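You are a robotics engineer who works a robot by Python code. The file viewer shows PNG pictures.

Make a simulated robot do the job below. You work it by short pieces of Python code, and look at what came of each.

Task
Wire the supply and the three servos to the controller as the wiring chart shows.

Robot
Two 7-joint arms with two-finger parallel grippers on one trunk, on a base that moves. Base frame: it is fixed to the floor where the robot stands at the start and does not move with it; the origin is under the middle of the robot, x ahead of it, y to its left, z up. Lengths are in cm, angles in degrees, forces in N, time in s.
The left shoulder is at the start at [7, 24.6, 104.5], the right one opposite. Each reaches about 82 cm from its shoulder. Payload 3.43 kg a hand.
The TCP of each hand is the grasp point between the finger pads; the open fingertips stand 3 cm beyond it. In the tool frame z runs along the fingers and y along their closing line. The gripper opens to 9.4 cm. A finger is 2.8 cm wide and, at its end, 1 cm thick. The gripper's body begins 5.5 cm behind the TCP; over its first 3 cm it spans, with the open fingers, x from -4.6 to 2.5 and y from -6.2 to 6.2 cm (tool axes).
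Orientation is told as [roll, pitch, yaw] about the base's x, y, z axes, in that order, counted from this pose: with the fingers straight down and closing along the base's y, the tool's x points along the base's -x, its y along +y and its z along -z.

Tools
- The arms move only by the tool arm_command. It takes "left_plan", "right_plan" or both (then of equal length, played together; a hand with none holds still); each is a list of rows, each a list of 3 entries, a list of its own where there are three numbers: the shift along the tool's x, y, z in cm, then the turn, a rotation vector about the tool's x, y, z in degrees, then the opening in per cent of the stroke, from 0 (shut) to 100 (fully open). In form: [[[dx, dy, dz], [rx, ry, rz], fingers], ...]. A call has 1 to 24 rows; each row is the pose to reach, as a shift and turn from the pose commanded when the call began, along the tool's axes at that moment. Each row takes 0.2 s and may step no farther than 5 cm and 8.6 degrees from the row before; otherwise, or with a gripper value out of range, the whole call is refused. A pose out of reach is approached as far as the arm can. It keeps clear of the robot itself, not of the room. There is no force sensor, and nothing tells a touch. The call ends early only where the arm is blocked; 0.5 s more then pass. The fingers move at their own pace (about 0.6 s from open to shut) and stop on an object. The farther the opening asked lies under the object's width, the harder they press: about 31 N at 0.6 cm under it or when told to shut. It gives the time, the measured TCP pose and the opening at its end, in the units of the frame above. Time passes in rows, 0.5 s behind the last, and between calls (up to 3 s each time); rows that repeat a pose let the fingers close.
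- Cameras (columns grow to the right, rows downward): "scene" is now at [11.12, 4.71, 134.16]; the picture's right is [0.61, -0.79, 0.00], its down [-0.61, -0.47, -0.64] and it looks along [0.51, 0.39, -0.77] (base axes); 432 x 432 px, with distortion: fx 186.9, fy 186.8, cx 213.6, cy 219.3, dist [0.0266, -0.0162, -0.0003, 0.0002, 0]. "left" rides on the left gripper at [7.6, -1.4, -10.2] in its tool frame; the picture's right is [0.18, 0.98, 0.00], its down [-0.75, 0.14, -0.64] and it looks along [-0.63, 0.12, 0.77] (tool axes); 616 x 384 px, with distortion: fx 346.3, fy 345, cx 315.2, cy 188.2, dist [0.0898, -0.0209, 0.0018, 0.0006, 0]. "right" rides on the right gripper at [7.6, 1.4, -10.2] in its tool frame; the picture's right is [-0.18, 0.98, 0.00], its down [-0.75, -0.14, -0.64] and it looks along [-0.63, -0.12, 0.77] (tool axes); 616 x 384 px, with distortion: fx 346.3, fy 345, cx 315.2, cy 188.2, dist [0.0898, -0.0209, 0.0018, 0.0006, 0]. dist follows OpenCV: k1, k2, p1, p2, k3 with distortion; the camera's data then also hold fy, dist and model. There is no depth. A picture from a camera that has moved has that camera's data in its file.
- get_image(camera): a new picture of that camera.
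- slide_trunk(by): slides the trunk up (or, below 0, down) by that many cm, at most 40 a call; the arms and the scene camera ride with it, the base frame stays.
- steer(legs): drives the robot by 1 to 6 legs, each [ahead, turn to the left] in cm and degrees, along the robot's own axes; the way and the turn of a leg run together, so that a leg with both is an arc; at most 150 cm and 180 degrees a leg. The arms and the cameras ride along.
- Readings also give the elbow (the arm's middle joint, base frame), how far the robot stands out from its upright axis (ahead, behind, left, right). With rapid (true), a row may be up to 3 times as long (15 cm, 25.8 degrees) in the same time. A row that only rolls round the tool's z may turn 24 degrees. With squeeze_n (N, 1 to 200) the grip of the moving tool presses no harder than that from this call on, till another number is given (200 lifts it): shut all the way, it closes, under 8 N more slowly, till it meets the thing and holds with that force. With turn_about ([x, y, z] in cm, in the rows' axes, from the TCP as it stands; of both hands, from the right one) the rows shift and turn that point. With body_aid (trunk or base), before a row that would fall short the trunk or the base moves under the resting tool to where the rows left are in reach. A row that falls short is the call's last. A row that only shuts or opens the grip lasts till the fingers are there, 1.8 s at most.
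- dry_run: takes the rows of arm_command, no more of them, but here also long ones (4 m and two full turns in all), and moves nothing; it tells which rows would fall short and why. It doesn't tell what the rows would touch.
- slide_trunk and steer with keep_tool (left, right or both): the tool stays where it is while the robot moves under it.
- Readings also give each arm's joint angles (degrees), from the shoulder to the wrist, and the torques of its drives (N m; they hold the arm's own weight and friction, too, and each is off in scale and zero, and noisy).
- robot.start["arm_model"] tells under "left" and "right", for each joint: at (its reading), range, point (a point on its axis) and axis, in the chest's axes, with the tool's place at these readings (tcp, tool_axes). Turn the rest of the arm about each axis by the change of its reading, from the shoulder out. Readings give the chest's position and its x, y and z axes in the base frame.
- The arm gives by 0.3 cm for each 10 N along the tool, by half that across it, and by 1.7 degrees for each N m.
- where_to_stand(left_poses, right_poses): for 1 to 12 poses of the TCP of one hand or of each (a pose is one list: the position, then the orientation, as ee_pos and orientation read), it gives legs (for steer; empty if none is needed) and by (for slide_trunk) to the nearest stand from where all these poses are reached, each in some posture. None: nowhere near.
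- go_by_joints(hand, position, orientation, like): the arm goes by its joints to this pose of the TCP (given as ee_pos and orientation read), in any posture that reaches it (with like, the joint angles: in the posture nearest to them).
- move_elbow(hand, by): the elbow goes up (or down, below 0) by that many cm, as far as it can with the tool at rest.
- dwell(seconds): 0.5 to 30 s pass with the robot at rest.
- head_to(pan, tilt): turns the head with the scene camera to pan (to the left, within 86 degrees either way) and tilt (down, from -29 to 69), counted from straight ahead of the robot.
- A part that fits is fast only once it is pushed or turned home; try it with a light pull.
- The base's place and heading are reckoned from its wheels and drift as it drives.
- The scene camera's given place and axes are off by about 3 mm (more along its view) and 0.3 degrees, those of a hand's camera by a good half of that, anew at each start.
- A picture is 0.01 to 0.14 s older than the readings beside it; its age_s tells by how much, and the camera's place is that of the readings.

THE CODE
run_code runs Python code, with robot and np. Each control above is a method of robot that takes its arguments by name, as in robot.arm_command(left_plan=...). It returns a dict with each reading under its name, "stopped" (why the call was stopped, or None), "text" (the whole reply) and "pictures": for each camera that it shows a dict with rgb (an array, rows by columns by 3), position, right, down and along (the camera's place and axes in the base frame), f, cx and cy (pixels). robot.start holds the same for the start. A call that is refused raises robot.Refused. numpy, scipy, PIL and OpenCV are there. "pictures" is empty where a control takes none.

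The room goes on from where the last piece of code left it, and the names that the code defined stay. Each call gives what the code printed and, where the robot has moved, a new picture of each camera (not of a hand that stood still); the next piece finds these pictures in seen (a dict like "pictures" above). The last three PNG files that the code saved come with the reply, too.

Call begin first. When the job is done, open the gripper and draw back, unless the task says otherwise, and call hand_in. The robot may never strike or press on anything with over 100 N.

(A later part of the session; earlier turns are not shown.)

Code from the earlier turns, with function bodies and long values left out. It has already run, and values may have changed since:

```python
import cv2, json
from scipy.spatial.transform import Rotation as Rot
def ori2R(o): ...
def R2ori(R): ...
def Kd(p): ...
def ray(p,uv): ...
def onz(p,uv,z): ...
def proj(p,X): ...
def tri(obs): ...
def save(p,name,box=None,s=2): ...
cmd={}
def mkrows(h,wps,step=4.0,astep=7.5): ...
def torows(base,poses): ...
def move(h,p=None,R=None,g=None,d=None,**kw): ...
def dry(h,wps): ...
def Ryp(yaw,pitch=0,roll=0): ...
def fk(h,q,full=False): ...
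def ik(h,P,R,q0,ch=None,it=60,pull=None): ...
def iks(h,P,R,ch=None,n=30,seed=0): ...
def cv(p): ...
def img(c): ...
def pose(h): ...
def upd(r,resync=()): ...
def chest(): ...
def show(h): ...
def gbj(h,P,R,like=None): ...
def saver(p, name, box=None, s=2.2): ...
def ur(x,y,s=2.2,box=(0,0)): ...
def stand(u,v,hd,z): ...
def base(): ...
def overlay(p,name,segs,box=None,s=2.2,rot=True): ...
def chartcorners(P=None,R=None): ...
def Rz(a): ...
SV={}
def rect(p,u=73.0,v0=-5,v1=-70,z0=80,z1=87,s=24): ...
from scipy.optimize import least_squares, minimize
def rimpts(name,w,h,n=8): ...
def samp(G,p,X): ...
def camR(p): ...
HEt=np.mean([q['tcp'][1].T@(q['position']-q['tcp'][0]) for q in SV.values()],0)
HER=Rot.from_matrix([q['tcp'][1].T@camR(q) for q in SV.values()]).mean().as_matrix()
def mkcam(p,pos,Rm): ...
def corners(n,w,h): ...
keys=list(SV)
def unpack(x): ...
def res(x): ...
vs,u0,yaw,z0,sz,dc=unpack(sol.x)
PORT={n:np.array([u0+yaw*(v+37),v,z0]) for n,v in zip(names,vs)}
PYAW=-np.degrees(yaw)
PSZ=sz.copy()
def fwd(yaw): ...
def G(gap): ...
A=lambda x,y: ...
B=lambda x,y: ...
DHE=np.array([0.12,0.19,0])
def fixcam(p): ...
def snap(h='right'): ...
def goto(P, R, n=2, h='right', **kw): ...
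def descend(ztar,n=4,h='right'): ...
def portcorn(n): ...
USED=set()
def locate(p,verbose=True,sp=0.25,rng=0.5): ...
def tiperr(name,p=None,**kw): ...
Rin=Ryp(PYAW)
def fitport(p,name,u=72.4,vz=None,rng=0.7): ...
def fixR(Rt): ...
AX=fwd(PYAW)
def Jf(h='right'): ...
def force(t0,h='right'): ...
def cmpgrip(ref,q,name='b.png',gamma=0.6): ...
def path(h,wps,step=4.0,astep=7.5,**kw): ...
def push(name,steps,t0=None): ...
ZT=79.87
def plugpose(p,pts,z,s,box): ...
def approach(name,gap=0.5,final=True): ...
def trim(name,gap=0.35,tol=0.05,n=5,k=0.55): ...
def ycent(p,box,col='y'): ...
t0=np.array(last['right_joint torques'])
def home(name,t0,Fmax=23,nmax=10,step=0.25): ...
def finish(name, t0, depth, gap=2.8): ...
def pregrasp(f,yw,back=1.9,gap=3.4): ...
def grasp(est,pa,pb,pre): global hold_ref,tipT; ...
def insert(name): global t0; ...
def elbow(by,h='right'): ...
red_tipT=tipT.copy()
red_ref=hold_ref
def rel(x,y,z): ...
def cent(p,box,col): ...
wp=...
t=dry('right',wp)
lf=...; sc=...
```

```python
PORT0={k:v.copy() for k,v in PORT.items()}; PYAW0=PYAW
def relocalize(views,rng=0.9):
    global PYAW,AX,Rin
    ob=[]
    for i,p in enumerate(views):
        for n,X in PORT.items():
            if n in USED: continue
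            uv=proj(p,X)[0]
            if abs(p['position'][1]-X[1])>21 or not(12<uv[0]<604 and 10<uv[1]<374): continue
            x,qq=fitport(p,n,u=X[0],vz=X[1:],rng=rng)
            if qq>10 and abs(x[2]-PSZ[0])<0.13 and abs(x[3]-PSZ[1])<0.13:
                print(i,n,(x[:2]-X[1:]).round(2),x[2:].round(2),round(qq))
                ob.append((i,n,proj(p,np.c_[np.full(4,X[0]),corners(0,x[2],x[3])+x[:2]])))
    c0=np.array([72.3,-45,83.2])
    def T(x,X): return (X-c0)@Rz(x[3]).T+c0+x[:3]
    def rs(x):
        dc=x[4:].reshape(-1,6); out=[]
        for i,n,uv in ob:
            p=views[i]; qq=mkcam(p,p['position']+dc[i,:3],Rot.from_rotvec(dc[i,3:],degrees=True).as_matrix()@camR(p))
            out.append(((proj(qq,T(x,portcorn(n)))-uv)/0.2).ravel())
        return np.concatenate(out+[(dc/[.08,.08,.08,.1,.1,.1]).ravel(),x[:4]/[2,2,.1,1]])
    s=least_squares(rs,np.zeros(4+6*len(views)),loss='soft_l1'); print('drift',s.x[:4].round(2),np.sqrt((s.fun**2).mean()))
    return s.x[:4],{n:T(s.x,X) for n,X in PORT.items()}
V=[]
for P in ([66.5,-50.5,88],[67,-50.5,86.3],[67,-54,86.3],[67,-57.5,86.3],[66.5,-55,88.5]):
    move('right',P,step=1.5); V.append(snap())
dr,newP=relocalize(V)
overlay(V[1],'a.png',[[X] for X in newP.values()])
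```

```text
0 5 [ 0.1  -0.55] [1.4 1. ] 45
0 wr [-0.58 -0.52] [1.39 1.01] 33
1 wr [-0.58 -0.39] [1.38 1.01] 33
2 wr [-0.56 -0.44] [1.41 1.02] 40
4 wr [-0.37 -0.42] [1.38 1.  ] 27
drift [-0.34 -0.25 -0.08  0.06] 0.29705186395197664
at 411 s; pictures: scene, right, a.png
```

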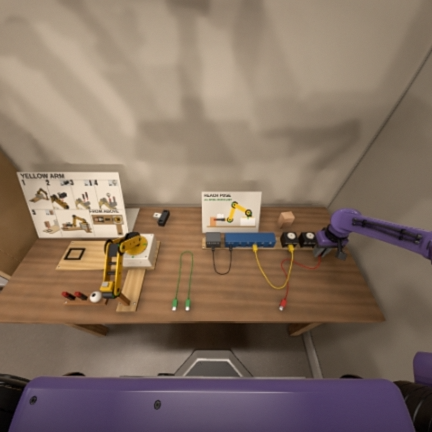

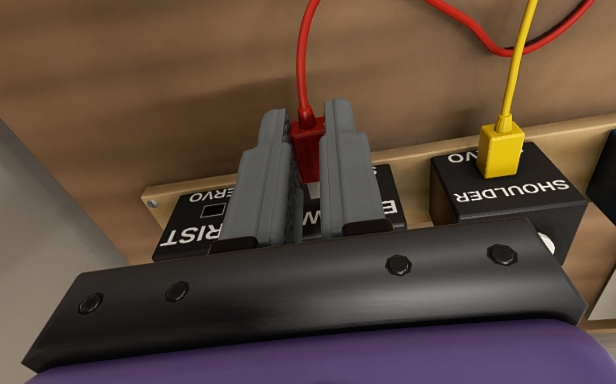

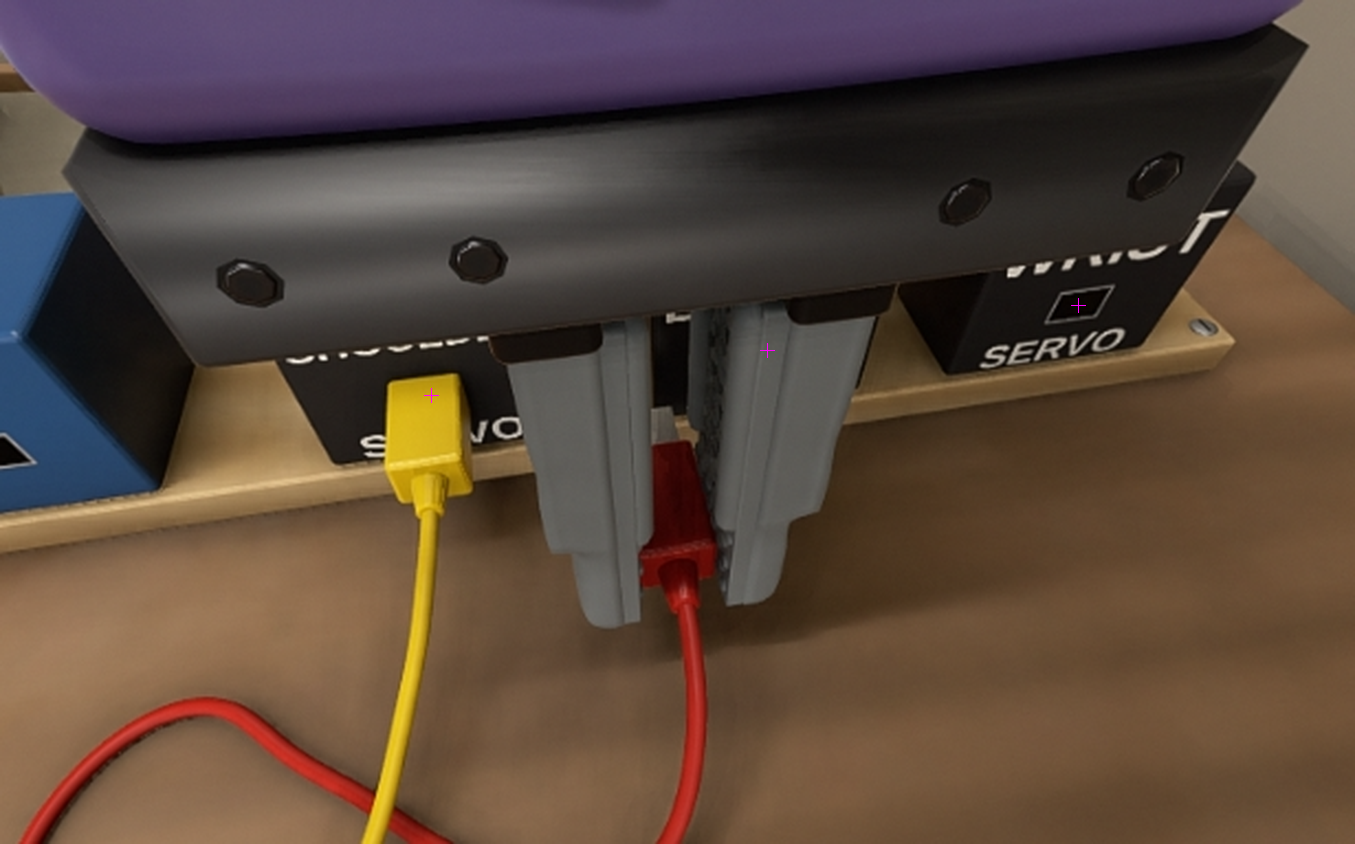

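```python
mask=np.zeros((384,616),np.uint8)
cv2.fillPoly(mask,[np.array([[0,384],[20,300],[45,268],[78,255],[130,165],[172,120],[200,118],[224,170],[214,250],[436,222],[417,150],[417,76],[450,76],[498,110],[560,195],[598,205],[616,300],[616,384]])],1)
mask=cv2.dilate(mask,np.ones((7,7),np.uint8))
SC=24
def facegrid(v,z,w,h,P=None):
    P=P or PORT
    vs=v+np.arange(w/2,-w/2-1e-6,-1/SC); zs=z+np.arange(h/2,-h/2-1e-6,-1/SC); V_,Z_=np.meshgrid(vs,zs)
    return face3(V_.ravel(),Z_.ravel(),P).reshape(V_.shape+(3,))
def face3(a,b,P):
    # a: along the face from port 3 (left positive), b: up from the ports' height
    d=P['sup']-P['wr']; d=d/np.linalg.norm(d)
    return P['3']+np.outer(a,d)+np.outer(b,[0,0,1])
def warp(p,X):
    uv=proj(p,X.reshape(-1,3)).reshape(X.shape[:2]+(2,)).astype(np.float32)
    return cv2.remap(p['rgb'][...,0].astype(np.float32),uv[...,0],uv[...,1],cv2.INTER_CUBIC),uv
SVc=[]
for k,d in zip(keys,dc):
    p=SV[k]; SVc.append(mkcam(p,p['position']+d[:3]+p['tcp'][1]@DHE,Rot.from_rotvec(d[3:],degrees=True).as_matrix()@camR(p)))
LM=[]
cand=[]
for n in ('sh','el','wr','sup'):
    a=PORT0[n][1]-PORT0['3'][1]
    for da in (-1.7,0,1.7): cand.append((a+da,1.85,1.7,1.4))
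    for da in (-1.1,1.1): cand.append((a+da,-1.5,1.7,0.9))
for n in ('1','2','3','4','5','6V'): cand.append((PORT0[n][1]-PORT0['3'][1],1.85,1.9,1.5))
for a in np.arange(7,-4,-2.): cand.append((a,-1.55,1.8,0.9))
for a,b,w,h in cand:
    X=facegrid(a,b,w,h,PORT0); best=None
    for p in SVc:
        if abs(p['position'][1]-X[0,0,1])>14: continue
        T_,uv=warp(p,X)
        if uv[...,0].min()<3 or uv[...,0].max()>612 or uv[...,1].min()<3 or uv[...,1].max()>380: continue
        if mask[uv[...,1].astype(int),uv[...,0].astype(int)].any(): continue
        dist=np.linalg.norm(p['position']-X.mean((0,1)))
        if T_.std()>18 and (best is None or dist<best[0]): best=(dist,T_)
    if best: LM.append((a,b,w,h,best[1]))
print(len(LM),'of',len(cand))
def matchLM(p,rng=0.4):
    ob=[]
    for a,b,w,h,T_ in LM:
        c=face3([a],[b],PORT)[0]
        if abs(p['position'][1]-c[1])>17: continue
        k=int(rng*SC); X=facegrid(a,b,w+2*k/SC,h+2*k/SC); I,uv=warp(p,X)
        if uv[...,0].min()<1 or uv[...,0].max()>614 or uv[...,1].min()<1 or uv[...,1].max()>382: continue
        M=cv2.matchTemplate(I,T_,cv2.TM_CCOEFF_NORMED); j,i=np.unravel_index(M.argmax(),M.shape)
        if M.max()<0.9 or not(0<i<M.shape[1]-1 and 0<j<M.shape[0]-1): continue
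        di=.5*(M[j,i-1]-M[j,i+1])/(M[j,i-1]-2*M[j,i]+M[j,i+1]); dj=.5*(M[j-1,i]-M[j+1,i])/(M[j-1,i]-2*M[j,i]+M[j+1,i])
        ob.append((c,proj(p,face3([a-(i+di-k)/SC],[b-(j+dj-k)/SC],PORT))[0]))
    return ob
def locate(p,verbose=True,sp=0.2,rng=0.5):
    ob=[]
    for n,X in PORT.items():
        if n in USED: continue
        uv=proj(p,X)[0]
        if abs(p['position'][1]-X[1])>21 or not(12<uv[0]<604 and 10<uv[1]<374): continue
        x,q=fitport(p,n,u=X[0],vz=X[1:],rng=rng)
        if q>10 and abs(x[2]-PSZ[0])<0.07 and abs(x[3]-PSZ[1])<0.07:
            ob.append((n,proj(p,np.c_[np.full(4,X[0]),corners(0,x[2],x[3])+x[:2]])))
    lm=matchLM(p)
    def cam(d): return mkcam(p,p['position']+d[:3],Rot.from_rotvec(d[3:],degrees=True).as_matrix()@camR(p))
    def rs(d): return np.concatenate([((proj(cam(d),portcorn(n))-uv)/0.25).ravel() for n,uv in ob]+[((proj(cam(d),c)-uv)/0.25).ravel() for c,uv in lm]+[d/[sp,sp,sp,.12,.1,.15]])
    s=least_squares(rs,np.zeros(6),loss='soft_l1'); q=cam(s.x)
    Rt=camR(q)@HER.T; Pt=q['position']-Rt@(HEt+DHE)
    if verbose: print('ports',[n for n,_ in ob],'labels',len(lm),'corr',s.x.round(2),'rms',np.sqrt((s.fun**2).mean()).round(2))
    return Pt,Rt,q,len(ob)+len(lm)
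PORT.update(newP); PYAW=PYAW0+dr[3]; AX=fwd(PYAW); Rin=Ryp(PYAW)
for p in V: locate(p)
tipT=red_tipT+[-0.05,0,0]; hold_ref=red_ref
move('right',[67,-54.2,85.8],step=1.5)
e,q=approach('el'); e,q=trim('el'); cmpgrip(hold_ref,q,gamma=0.7)
```

```text
30 of 32
ports ['5', 'wr'] labels 7 corr [ 0.01 -0.08  0.06  0.07 -0.01  0.09] rms 0.74
ports ['wr'] labels 2 corr [ 0.07 -0.06 -0.1  -0.06  0.01 -0.01] rms 0.8
ports ['wr'] labels 3 corr [ 0.07  0.03 -0.02  0.01 -0.   -0.04] rms 0.68
ports [] labels 3 corr [-0.07 -0.07  0.08 -0.03 -0.01  0.03] rms 0.27
ports ['wr'] labels 7 corr [-0.12 -0.03  0.09 -0.   -0.02  0.04] rms 0.4
ports ['wr'] labels 4 corr [-0.02 -0.04  0.07  0.02  0.   -0.06] rms 0.72
tip-port [-1.95  0.04  0.27] by reading [-2.06  0.12  0.27] ori [ 0.1  -0.09  0.23]
ports ['wr'] labels 4 corr [ 0.1  -0.15 -0.04  0.04  0.   -0.12] rms 0.77
tip-port [-1.35 -0.05 -0.06] by reading [-1.39  0.11 -0.09] ori [ 0.06 -0.02  0.68]
ports ['wr'] labels 5 corr [ 0.02 -0.17 -0.02 -0.01 -0.    0.  ] rms 0.79
tip-port [-0.76 -0.06 -0.06] by reading [-0.78  0.04 -0.09] ori [0.16 0.01 0.75]
ports ['wr'] labels 7 corr [ 0.11  0.05  0.07  0.07 -0.03  0.03] rms 0.79
tip-port [-0.55 -0.06  0.04] by reading [-0.53  0.06 -0.08] ori [ 0.12 -0.07  0.7 ]
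tip-port [-0.55 -0.06  0.04] by reading [-0.53  0.06 -0.08] ori [ 0.12 -0.07  0.7 ]
tip-port [-0.4  -0.02  0.12] by reading [-0.5  0.2  0. ] ori [ 0.05 -0.04  0.72]
tip-port [-0.4   0.01  0.03] by reading [-0.49 -0.01 -0.07] ori [ 0.09 -0.11  0.7 ]
at 415 s; pictures: scene, right, b.png
```

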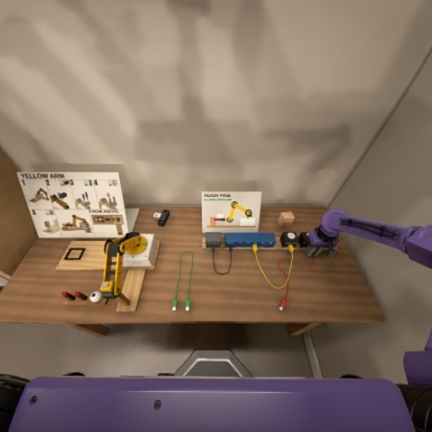

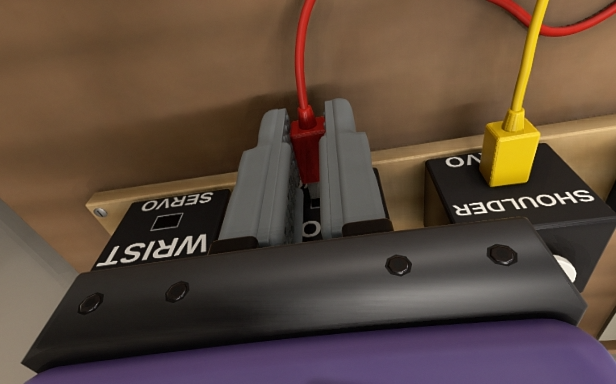

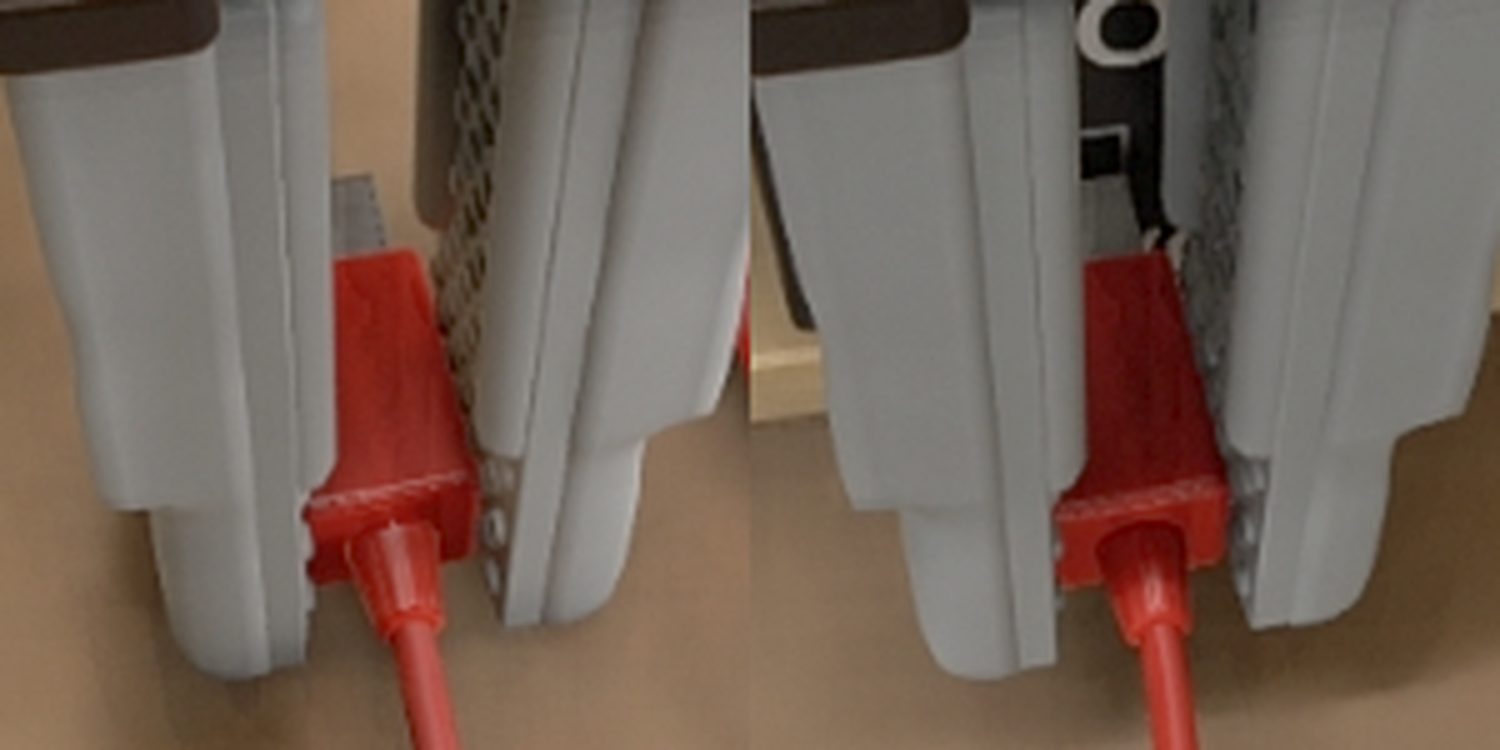

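```python
e,q,ok=insert('el'); cmpgrip(hold_ref,q,gamma=0.7); print(ok)
```

```text
tip [-0.06  0.04 -0.08] n 9 ori [ 0.1 -0.1  0.8] cmd [ 68.79 -54.08  85.56] F [-1.5  0.2  1.8]
tip [0.14 0.07 0.05] n 9 ori [ 0.1 -0.2  0.7] cmd [ 69.04 -54.08  85.56] F [ 0.7  0.7 -0.5]
tip [0.23 0.05 0.05] n 9 ori [0.1 0.  0.7] cmd [ 69.29 -54.08  85.56] F [0.7 0.9 1.3]
tip [0.55 0.05 0.05] n 8 ori [ 0.  -0.   0.7] cmd [ 69.54 -54.07  85.56] F [-0.4 -0.6  3. ]
tip [0.59 0.05 0.06] n 9 ori [-0.  -0.   0.7] cmd [ 69.79 -54.07  85.56] F [ 3.7  1.3 -1. ]
tip [0.69 0.05 0.05] n 8 ori [-0.   0.1  0.6] cmd [ 70.04 -54.07  85.56] F [ 5.2  0.  -1.2]
tip [0.8  0.05 0.06] n 9 ori [0.  0.2 0.7] cmd [ 70.29 -54.07  85.56] F [ 8.5  0.1 -1.9]
tip [1.21 0.05 0.07] n 9 ori [0.  0.2 0.7] cmd [ 70.54 -54.07  85.56] F [ 7.4 -0.9 -1.7]
tip [1.21 0.05 0.06] n 9 ori [0.1 0.5 0.8] cmd [ 70.79 -54.06  85.56] F [11.5 -1.6 -2.3]
tip [1.22 0.05 0.06] n 8 ori [0.1 0.7 0.8] cmd [ 71.04 -54.06  85.56] F [14.8 -1.6 -2.6]
tip [1.22 0.05 0.06] n 9 ori [0.  1.1 0.8] cmd [ 71.29 -54.06  85.56] F [19.3 -2.  -3.6]
tip [1.23 0.05 0.06] n 8 ori [0.  1.3 0.9] cmd [ 71.54 -54.06  85.56] F [24.7 -3.1 -5. ]
True
at 422 s; pictures: scene, right, left, b.png
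```

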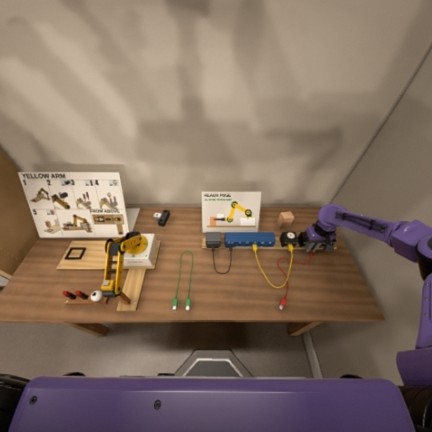

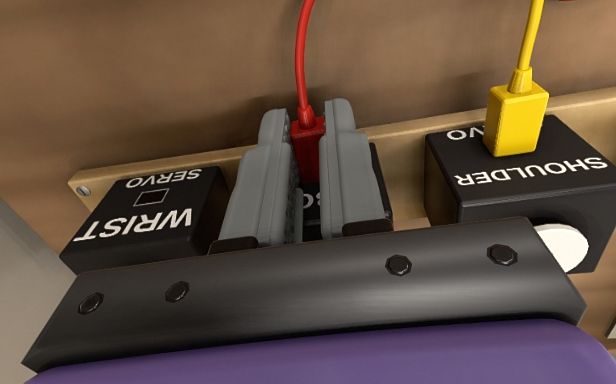

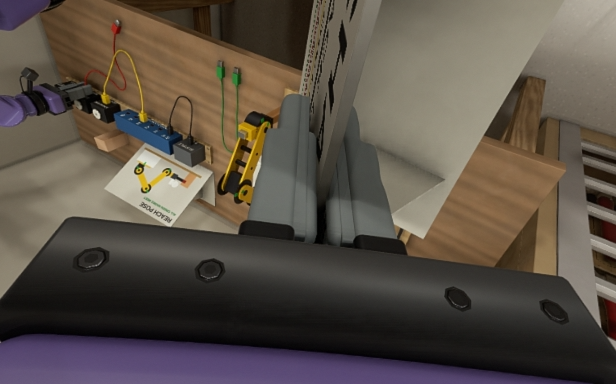

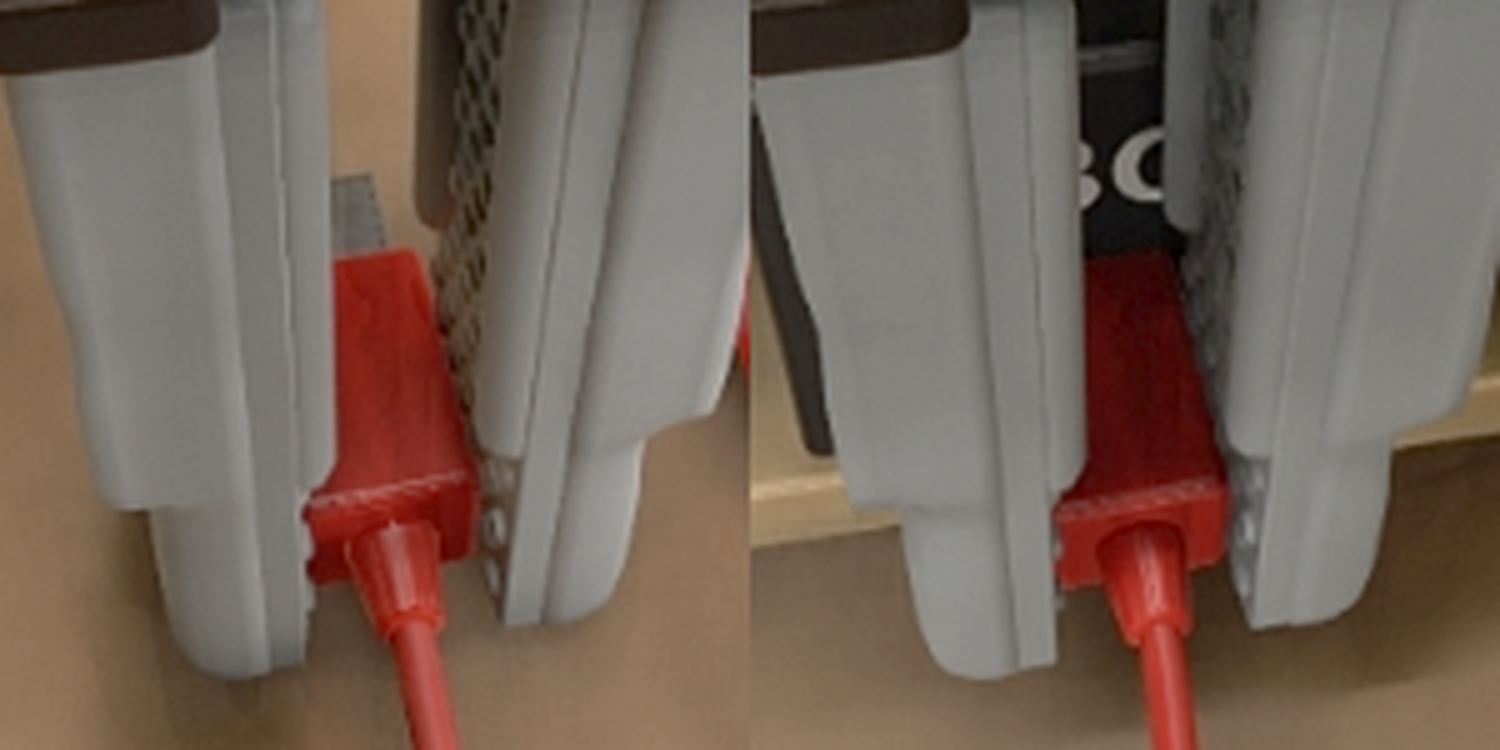

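```python
z1=finish('el',t0,1.22)
if z1:
    sc=img('scene'); save(sc,'b.png',(250,250,350,330),10)
    a=onz(sc,(280,308.5),80.6); b=onz(sc,(284.5,299),80.6); print(a,b)
    yw=np.degrees(np.arctan2(*(a-b)[[1,0]])); print(yw); c=(a+b)/2
    P=c-1*fwd(yw)
    wp=[([60,-48,93],Ryp(70),G(3.6)),([P[0],P[1],92],Ryp(yw),G(3.6)),([P[0],P[1],87.5],Ryp(yw),G(3.6))]
    t=dry('right',wp); print(t)
    if 'every row' in t:
        path('right',wp); show('right'); c1=snap(); saver(c1,'a.png',(200,170,420,350),5)
```

```text
tip [1.23 0.05 0.06] n 9 ori [0.  0.9 0.9] cmd [ 71.04 -54.06  85.56] F [12.5 -0.9  0.4]
tip [1.22 0.05 0.07] n 9 ori [-0.1  0.3  0.7] cmd [ 70.54 -54.07  85.56] F [ 5.2  1.1 -0.6]
tip [1.21 0.06 0.07] n 8 ori [-0.1  0.1  0.7] cmd [ 70.32 -54.07  85.56] F [-2.2  1.7  3.6]
tip [1.21 0.05 0.07] n 9 ori [-0.1 -0.1  0.6] cmd [ 70.1  -54.07  85.56] F [-5.4  2.2  3.6]
tip [1.2  0.06 0.07] n 8 ori [-0.   0.1  0.6] cmd [ 70.4  -54.07  85.56] F [1.6 1.2 1.2]
[ 46.45894293 -36.30092135  80.6       ] [ 49.80287393 -38.77960713  80.6       ]
143.45234252795473
every row is in reach
right [ 48.76 -38.3   87.47] [1.000e-01 1.000e-01 1.433e+02] gap 3.59 q [100.3, 66.8, 43.0, 127.9, -93.0, -68.9, -58.9] elb [ 34.4 -62.6 124.9]
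at 432 s; pictures: scene, right, left, b.png, a.png
```

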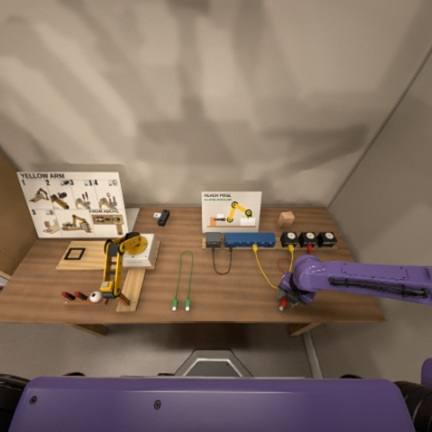

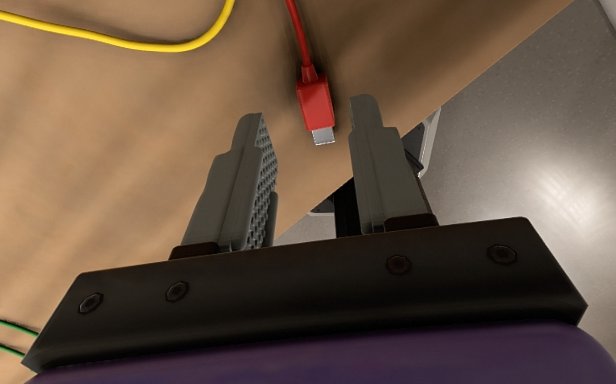

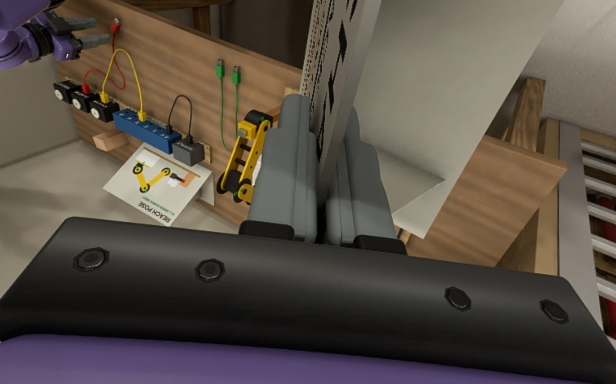

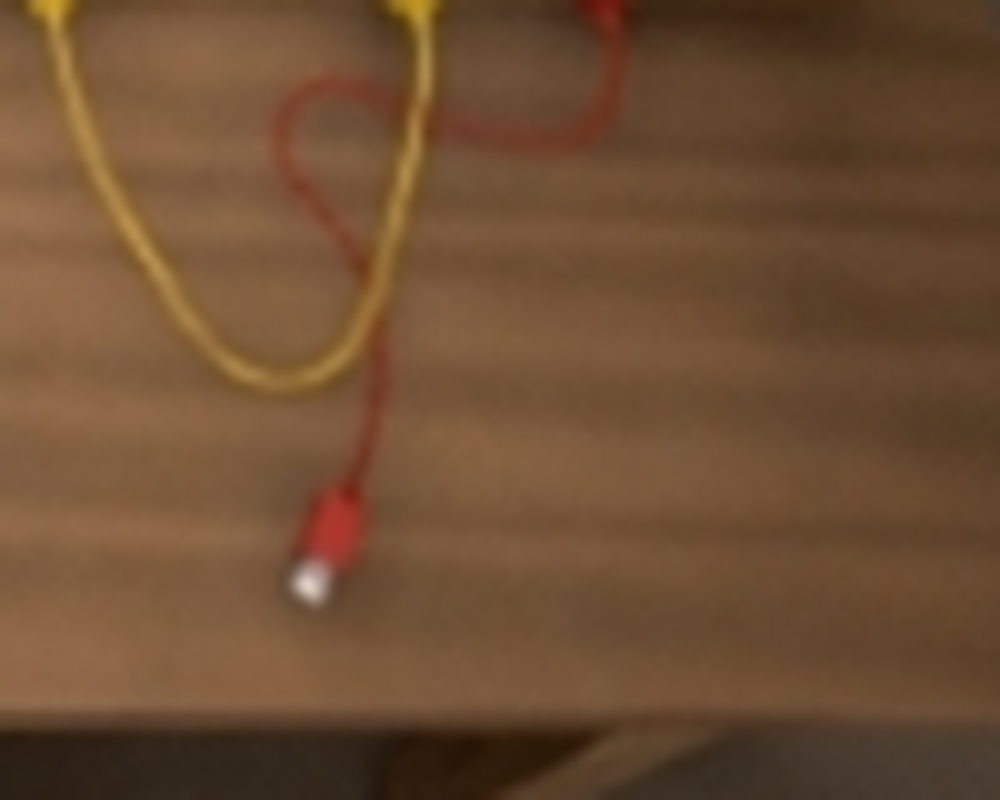

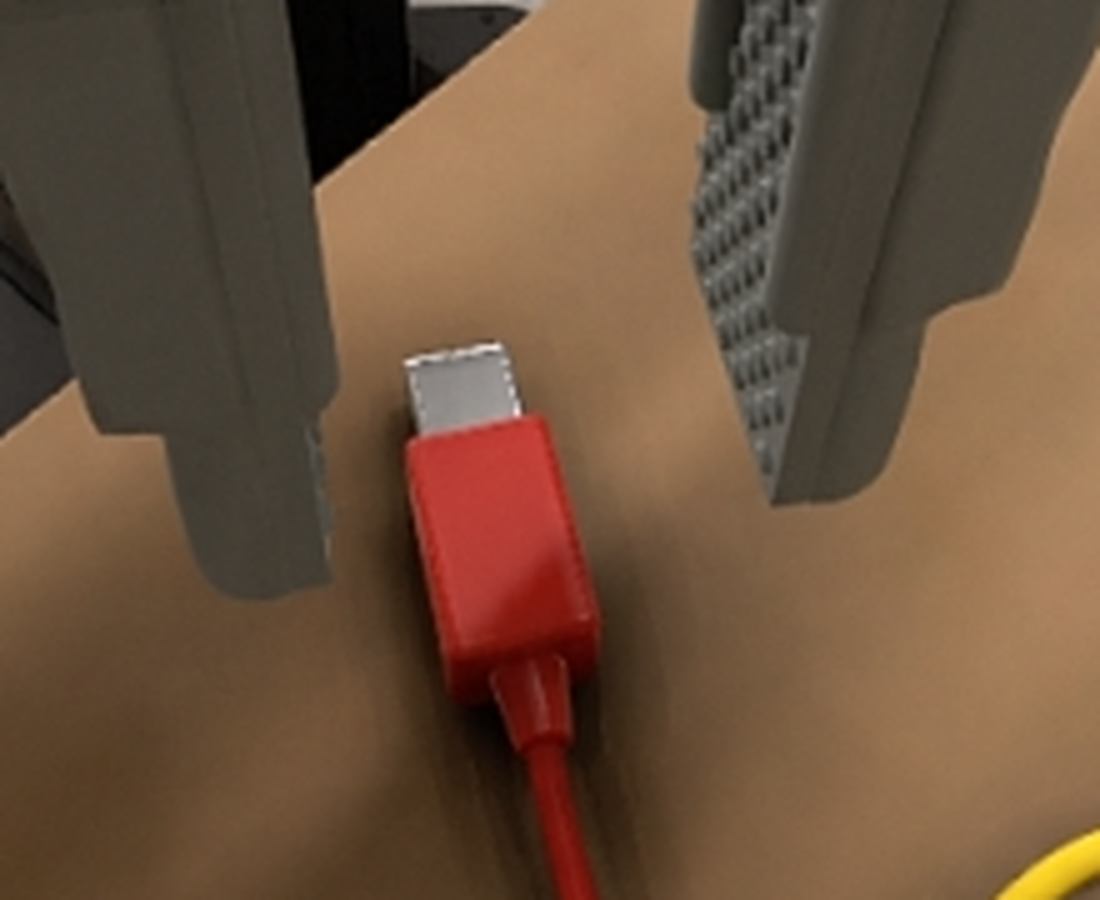

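```python
f,yw=plugpose(c1,[(406,440),(547,413),(447,657),(601,624)],ZT+1.4,5,(200,170))
est,y2=pregrasp(f,yw)
```

```text
front [ 47.38 -37.33  81.27] yaw 144.4 len 2.45 w 1.56 1.56
offs [[0.02, -0.16, 0.02], [-0.05, -0.02, -0.01], [-0.15, -0.06, -0.0], [-0.17, 0.12, 0.03], [-0.27, 0.1, 0.14]]
est [ 49.04 -38.21  83.15]
right [ 48.89 -38.11  83.25] [-1.000e-01  0.000e+00  1.445e+02] gap 3.39 q [93.6, 61.5, 42.8, 122.0, -98.8, -61.9, -59.6] elb [ 36.8 -61.1 123.5]
at 437 s; pictures: scene, right, a.png
```

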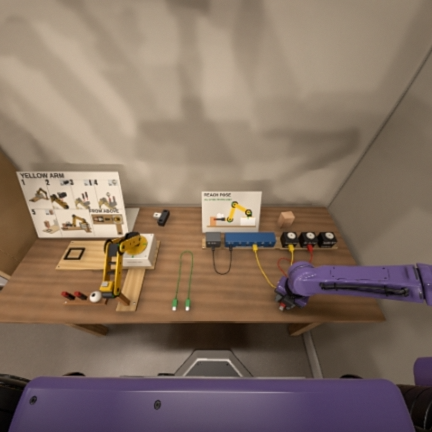

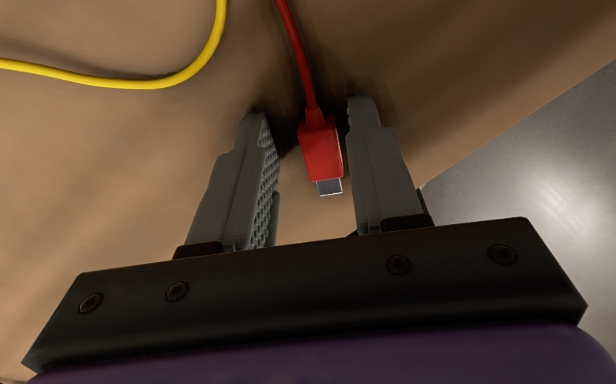

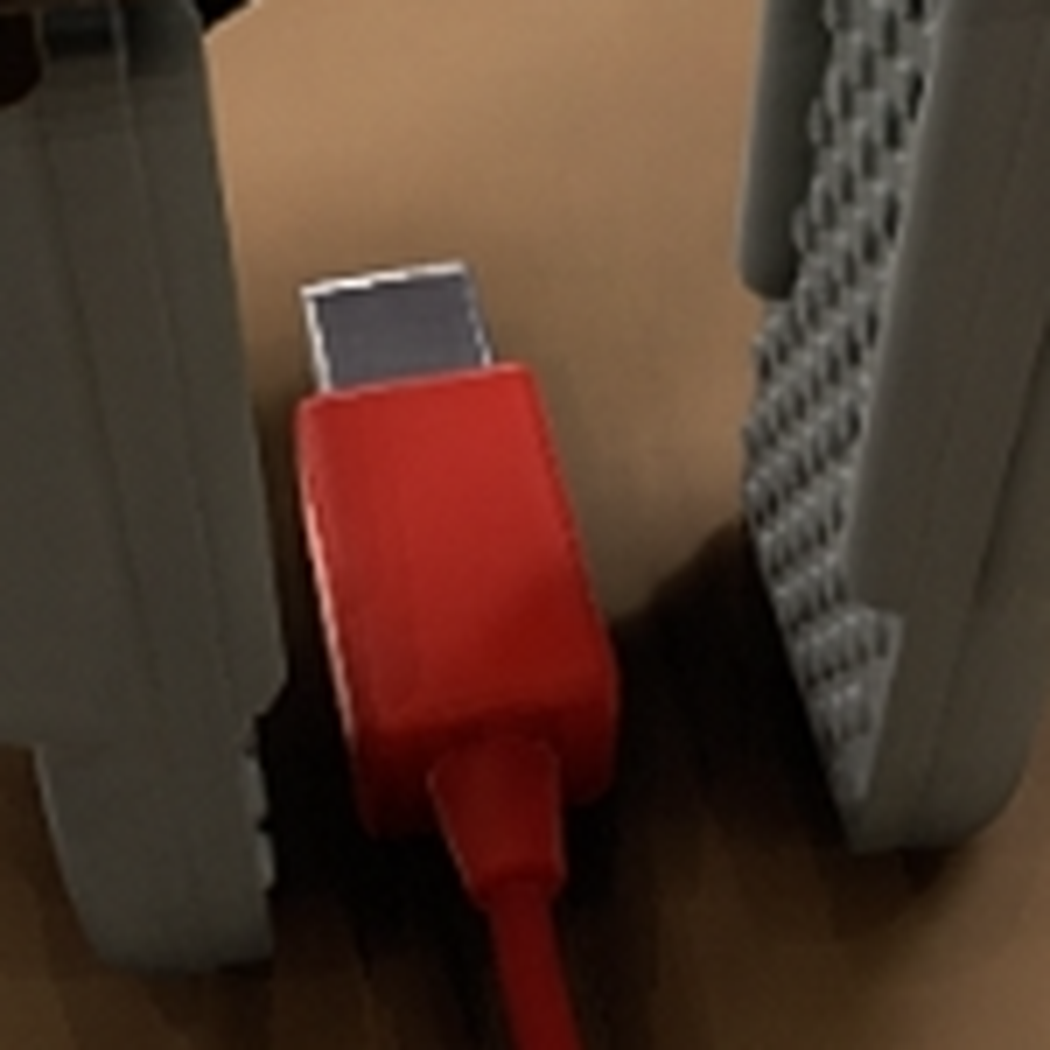

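```python
move('right',d=cmd['right'][1]@[0,0.25,0])
grasp(est,(302,288),(466,262),y2)
wp=[([48.5,-39,87],Ryp(144),0),([47,-44,93],Ryp(135),0),([50,-44,104],Ryp(100),0),([54,-38,103],Ryp(50),0),([58,-35,94],Ryp(15),0),([65,-36.9,87],Rin,0)]
t=dry('right',wp); print(t)
if 'every row' in t:
    path('right',wp[:3],step=1.5,astep=6); show('right'); sc0=img('scene')
    path('right',wp[3:],step=1.5,astep=6); show('right')
    sc=img('scene'); save(np.hstack([x['rgb'][200:350,220:380] for x in (sc0,sc)]),'b.png',s=4.5)
    r3=snap(); overlay(r3,'a.png',[[X] for X in PORT.values()])
```

```text
[-3.00132625  0.9685298   2.206     ] [-3.0280627  -0.16156191  2.206     ]
[-3.16469447  0.          2.576     ]
right [ 48.82 -38.36  83.28] [-1.000e-01  0.000e+00  1.445e+02] gap 1.47 q [93.7, 61.9, 42.6, 122.0, -98.9, -61.8, -60.0] elb [ 36.6 -61.3 123.3]
every row is in reach
right [ 49.89 -44.07 103.94] [-3.000e-01 -1.000e-01  1.003e+02] gap 1.47 q [121.4, 90.6, 55.3, 135.2, -59.1, -106.0, -22.0] elb [ 23.9 -65.4 123.9]
right [ 64.8  -36.76  87.12] [-0.  -0.3  0.4] gap 1.47 q [95.2, 44.5, 52.7, 93.7, -70.3, -65.8, 64.8] elb [ 43.8 -55.4 124.7]
at 447 s; pictures: scene, right, c.png, b.png, a.png
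```

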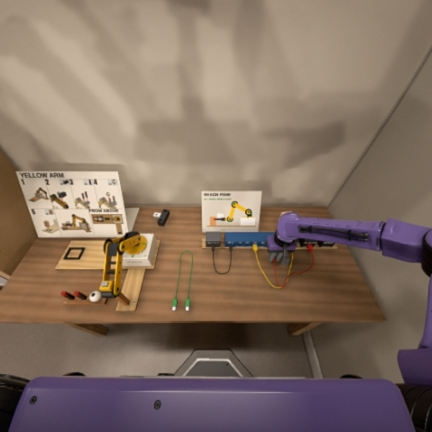

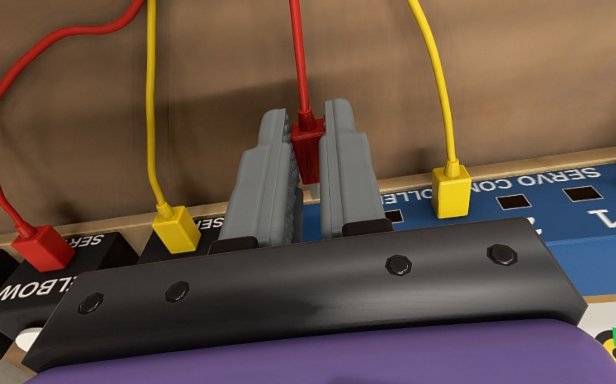

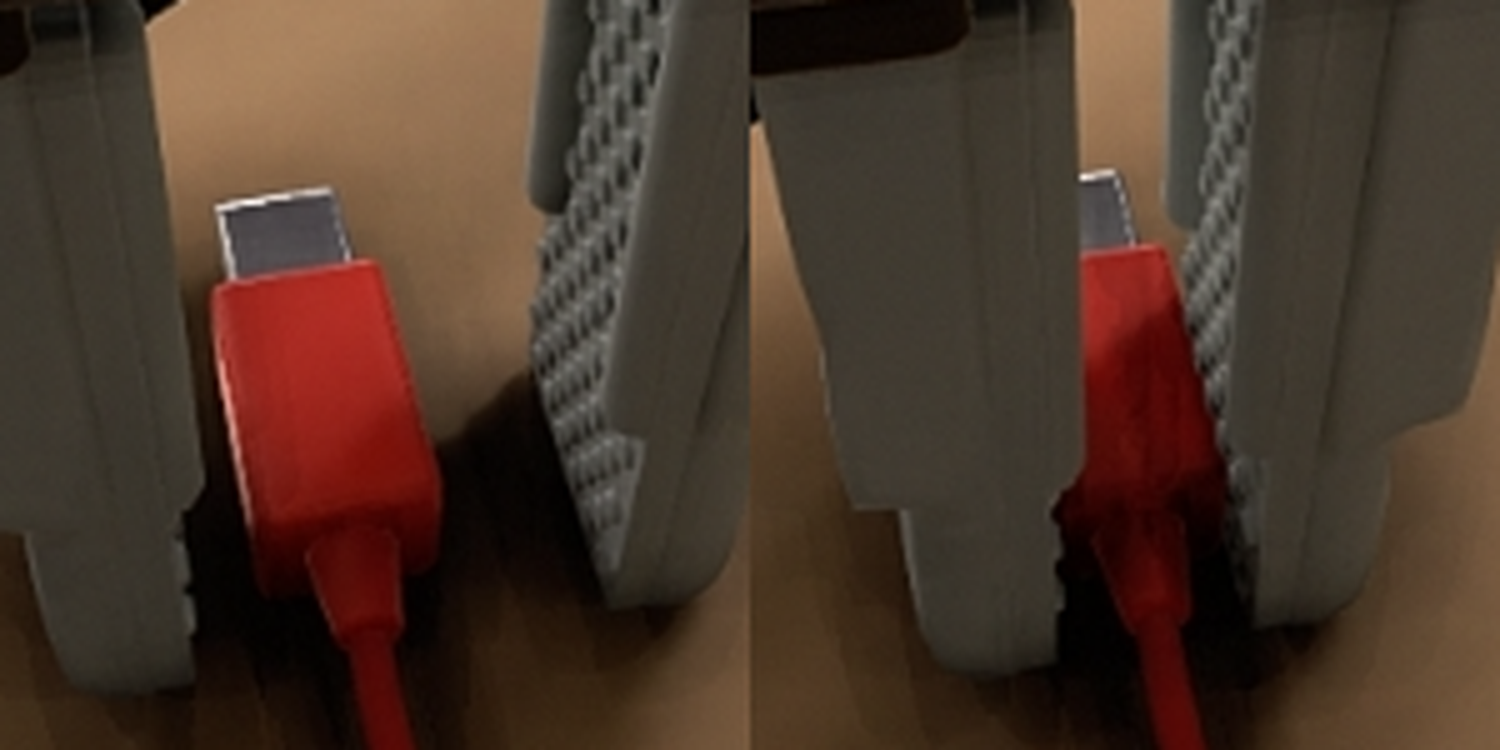

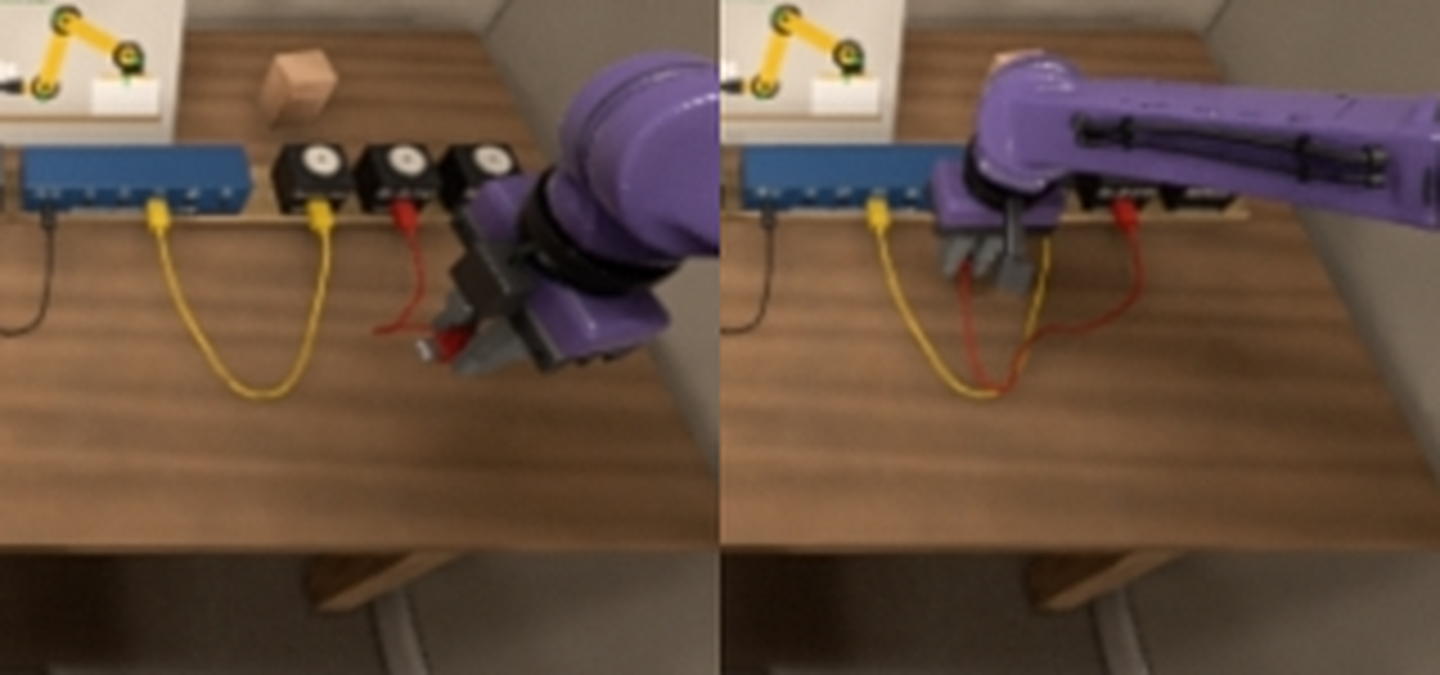

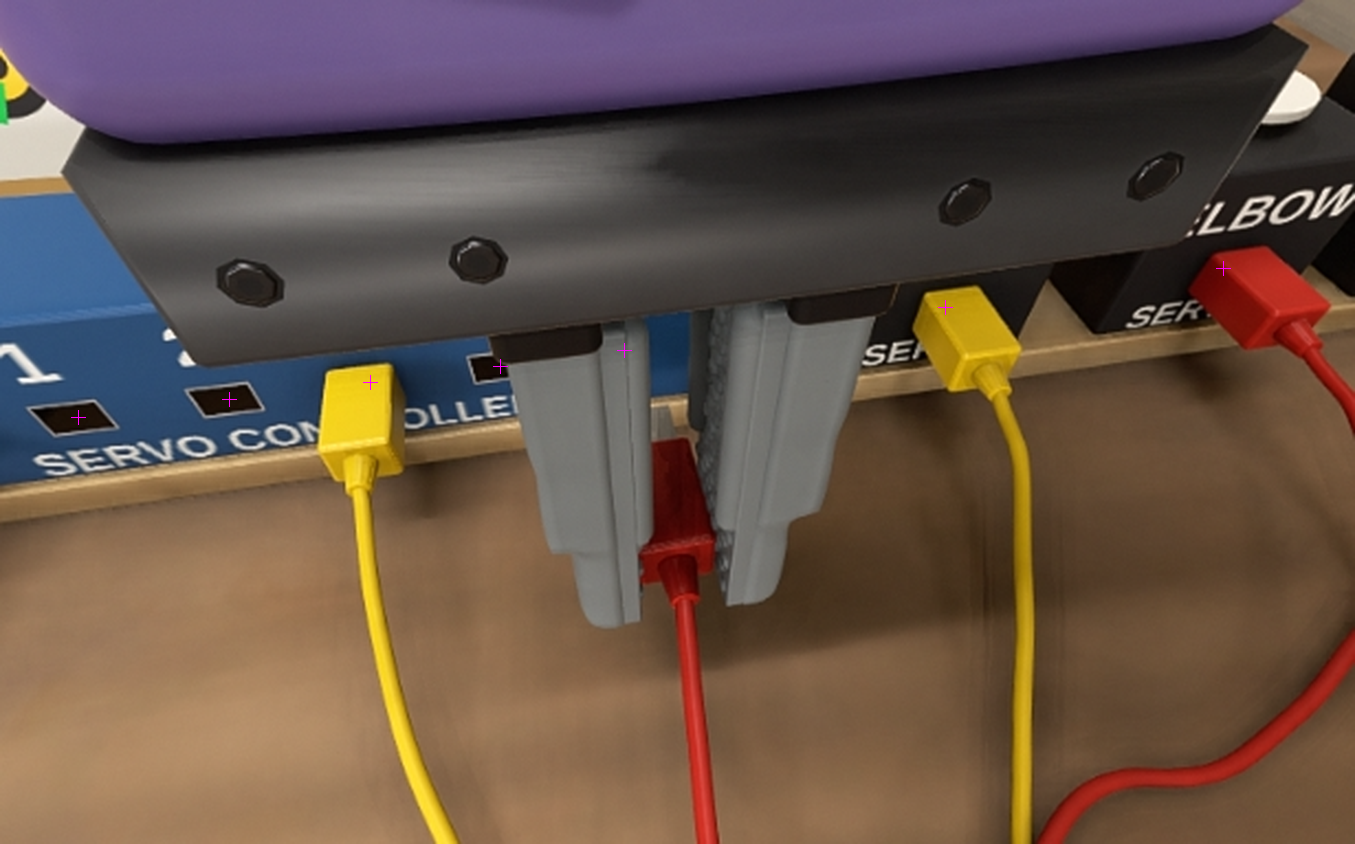

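```python
tipT=np.array([-3.30,0,2.63])
e,q=approach('5'); e,q=trim('5'); cmpgrip(hold_ref,q,'c.png',gamma=0.7)
if max(abs(e[1:]))<0.1:
    e,q,ok=insert('5'); cmpgrip(hold_ref,q,gamma=0.7); print(ok)
```

```text
ports ['1', '2'] labels 2 corr [ 0.08 -0.06 -0.05  0.05 -0.01  0.01] rms 0.59
tip-port [-3.67  0.03  1.46] by reading [-3.78  0.14  1.38] ori [ 0.05 -0.27  0.52]
ports ['2'] labels 3 corr [ 0.01 -0.15  0.03  0.01 -0.   -0.  ] rms 1.05
tip-port [-1.5  -0.07 -0.09] by reading [-1.62 -0.07 -0.1 ] ori [ 0.12 -0.31  0.49]
ports ['2'] labels 7 corr [ 0.07 -0.16 -0.06  0.05  0.01 -0.04] rms 0.76
tip-port [-0.69 -0.05 -0.08] by reading [-0.8  0.2 -0.1] ori [ 0.06 -0.2   0.54]
ports ['2'] labels 10 corr [ 0.01 -0.21 -0.01 -0.03 -0.04 -0.12] rms 0.84
tip-port [-0.51  0.01  0.08] by reading [-0.45  0.12  0.01] ori [ 0.03 -0.15  0.46]
tip-port [-0.51  0.01  0.08] by reading [-0.45  0.12  0.01] ori [ 0.03 -0.15  0.46]
tip-port [-0.48 -0.05  0.  ] by reading [-0.51  0.14  0.08] ori [ 0.03 -0.18  0.46]
tip-port [-0.39 -0.02 -0.03] by reading [-0.36 -0.04  0.05] ori [ 0.01 -0.14  0.44]
tip [-0.12 -0.02  0.02] n 9 ori [ 0.1 -0.1  0.5] cmd [ 68.68 -36.78  85.66] F [-3.1 -1.5  4.7]
tip [ 0.07 -0.08  0.05] n 10 ori [ 0.  -0.1  0.5] cmd [ 68.93 -36.78  85.66] F [ 1.3 -0.7 -0. ]
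tip [ 0.26 -0.04  0.04] n 8 ori [ 0.  -0.2  0.5] cmd [ 69.18 -36.78  85.66] F [ 2.  -0.6 -0.4]
tip [ 0.56 -0.03  0.05] n 9 ori [ 0.  -0.2  0.5] cmd [ 69.43 -36.77  85.66] F [ 2.9 -0.1 -0.8]
tip [ 0.67 -0.04  0.05] n 9 ori [0.1 0.1 0.5] cmd [ 69.68 -36.77  85.66] F [ 5.6 -1.3 -1. ]
tip [ 0.77 -0.03  0.05] n 9 ori [0.1 0.3 0.6] cmd [ 69.93 -36.77  85.66] F [10.3 -1.1 -2.5]
tip [ 1.12 -0.03  0.05] n 9 ori [0.1 0.3 0.6] cmd [ 70.18 -36.77  85.66] F [ 6.7 -0.7 -1. ]
tip [ 1.2  -0.02  0.05] n 10 ori [-0.   0.4  0.5] cmd [ 70.43 -36.77  85.66] F [ 6.  -1.6  1.8]
tip [ 1.2  -0.02  0.05] n 9 ori [0.1 0.5 0.6] cmd [ 70.68 -36.76  85.66] F [13.9 -0.9 -3.5]
tip [ 1.21 -0.02  0.04] n 8 ori [0.  0.8 0.5] cmd [ 70.93 -36.76  85.66] F [19.2  0.3 -4.5]
tip [ 1.21 -0.01  0.04] n 8 ori [-0.1  1.1  0.5] cmd [ 71.18 -36.76  85.66] F [22.8  0.9 -4.5]
True
at 458 s; pictures: scene, right, left, c.png, b.png
```

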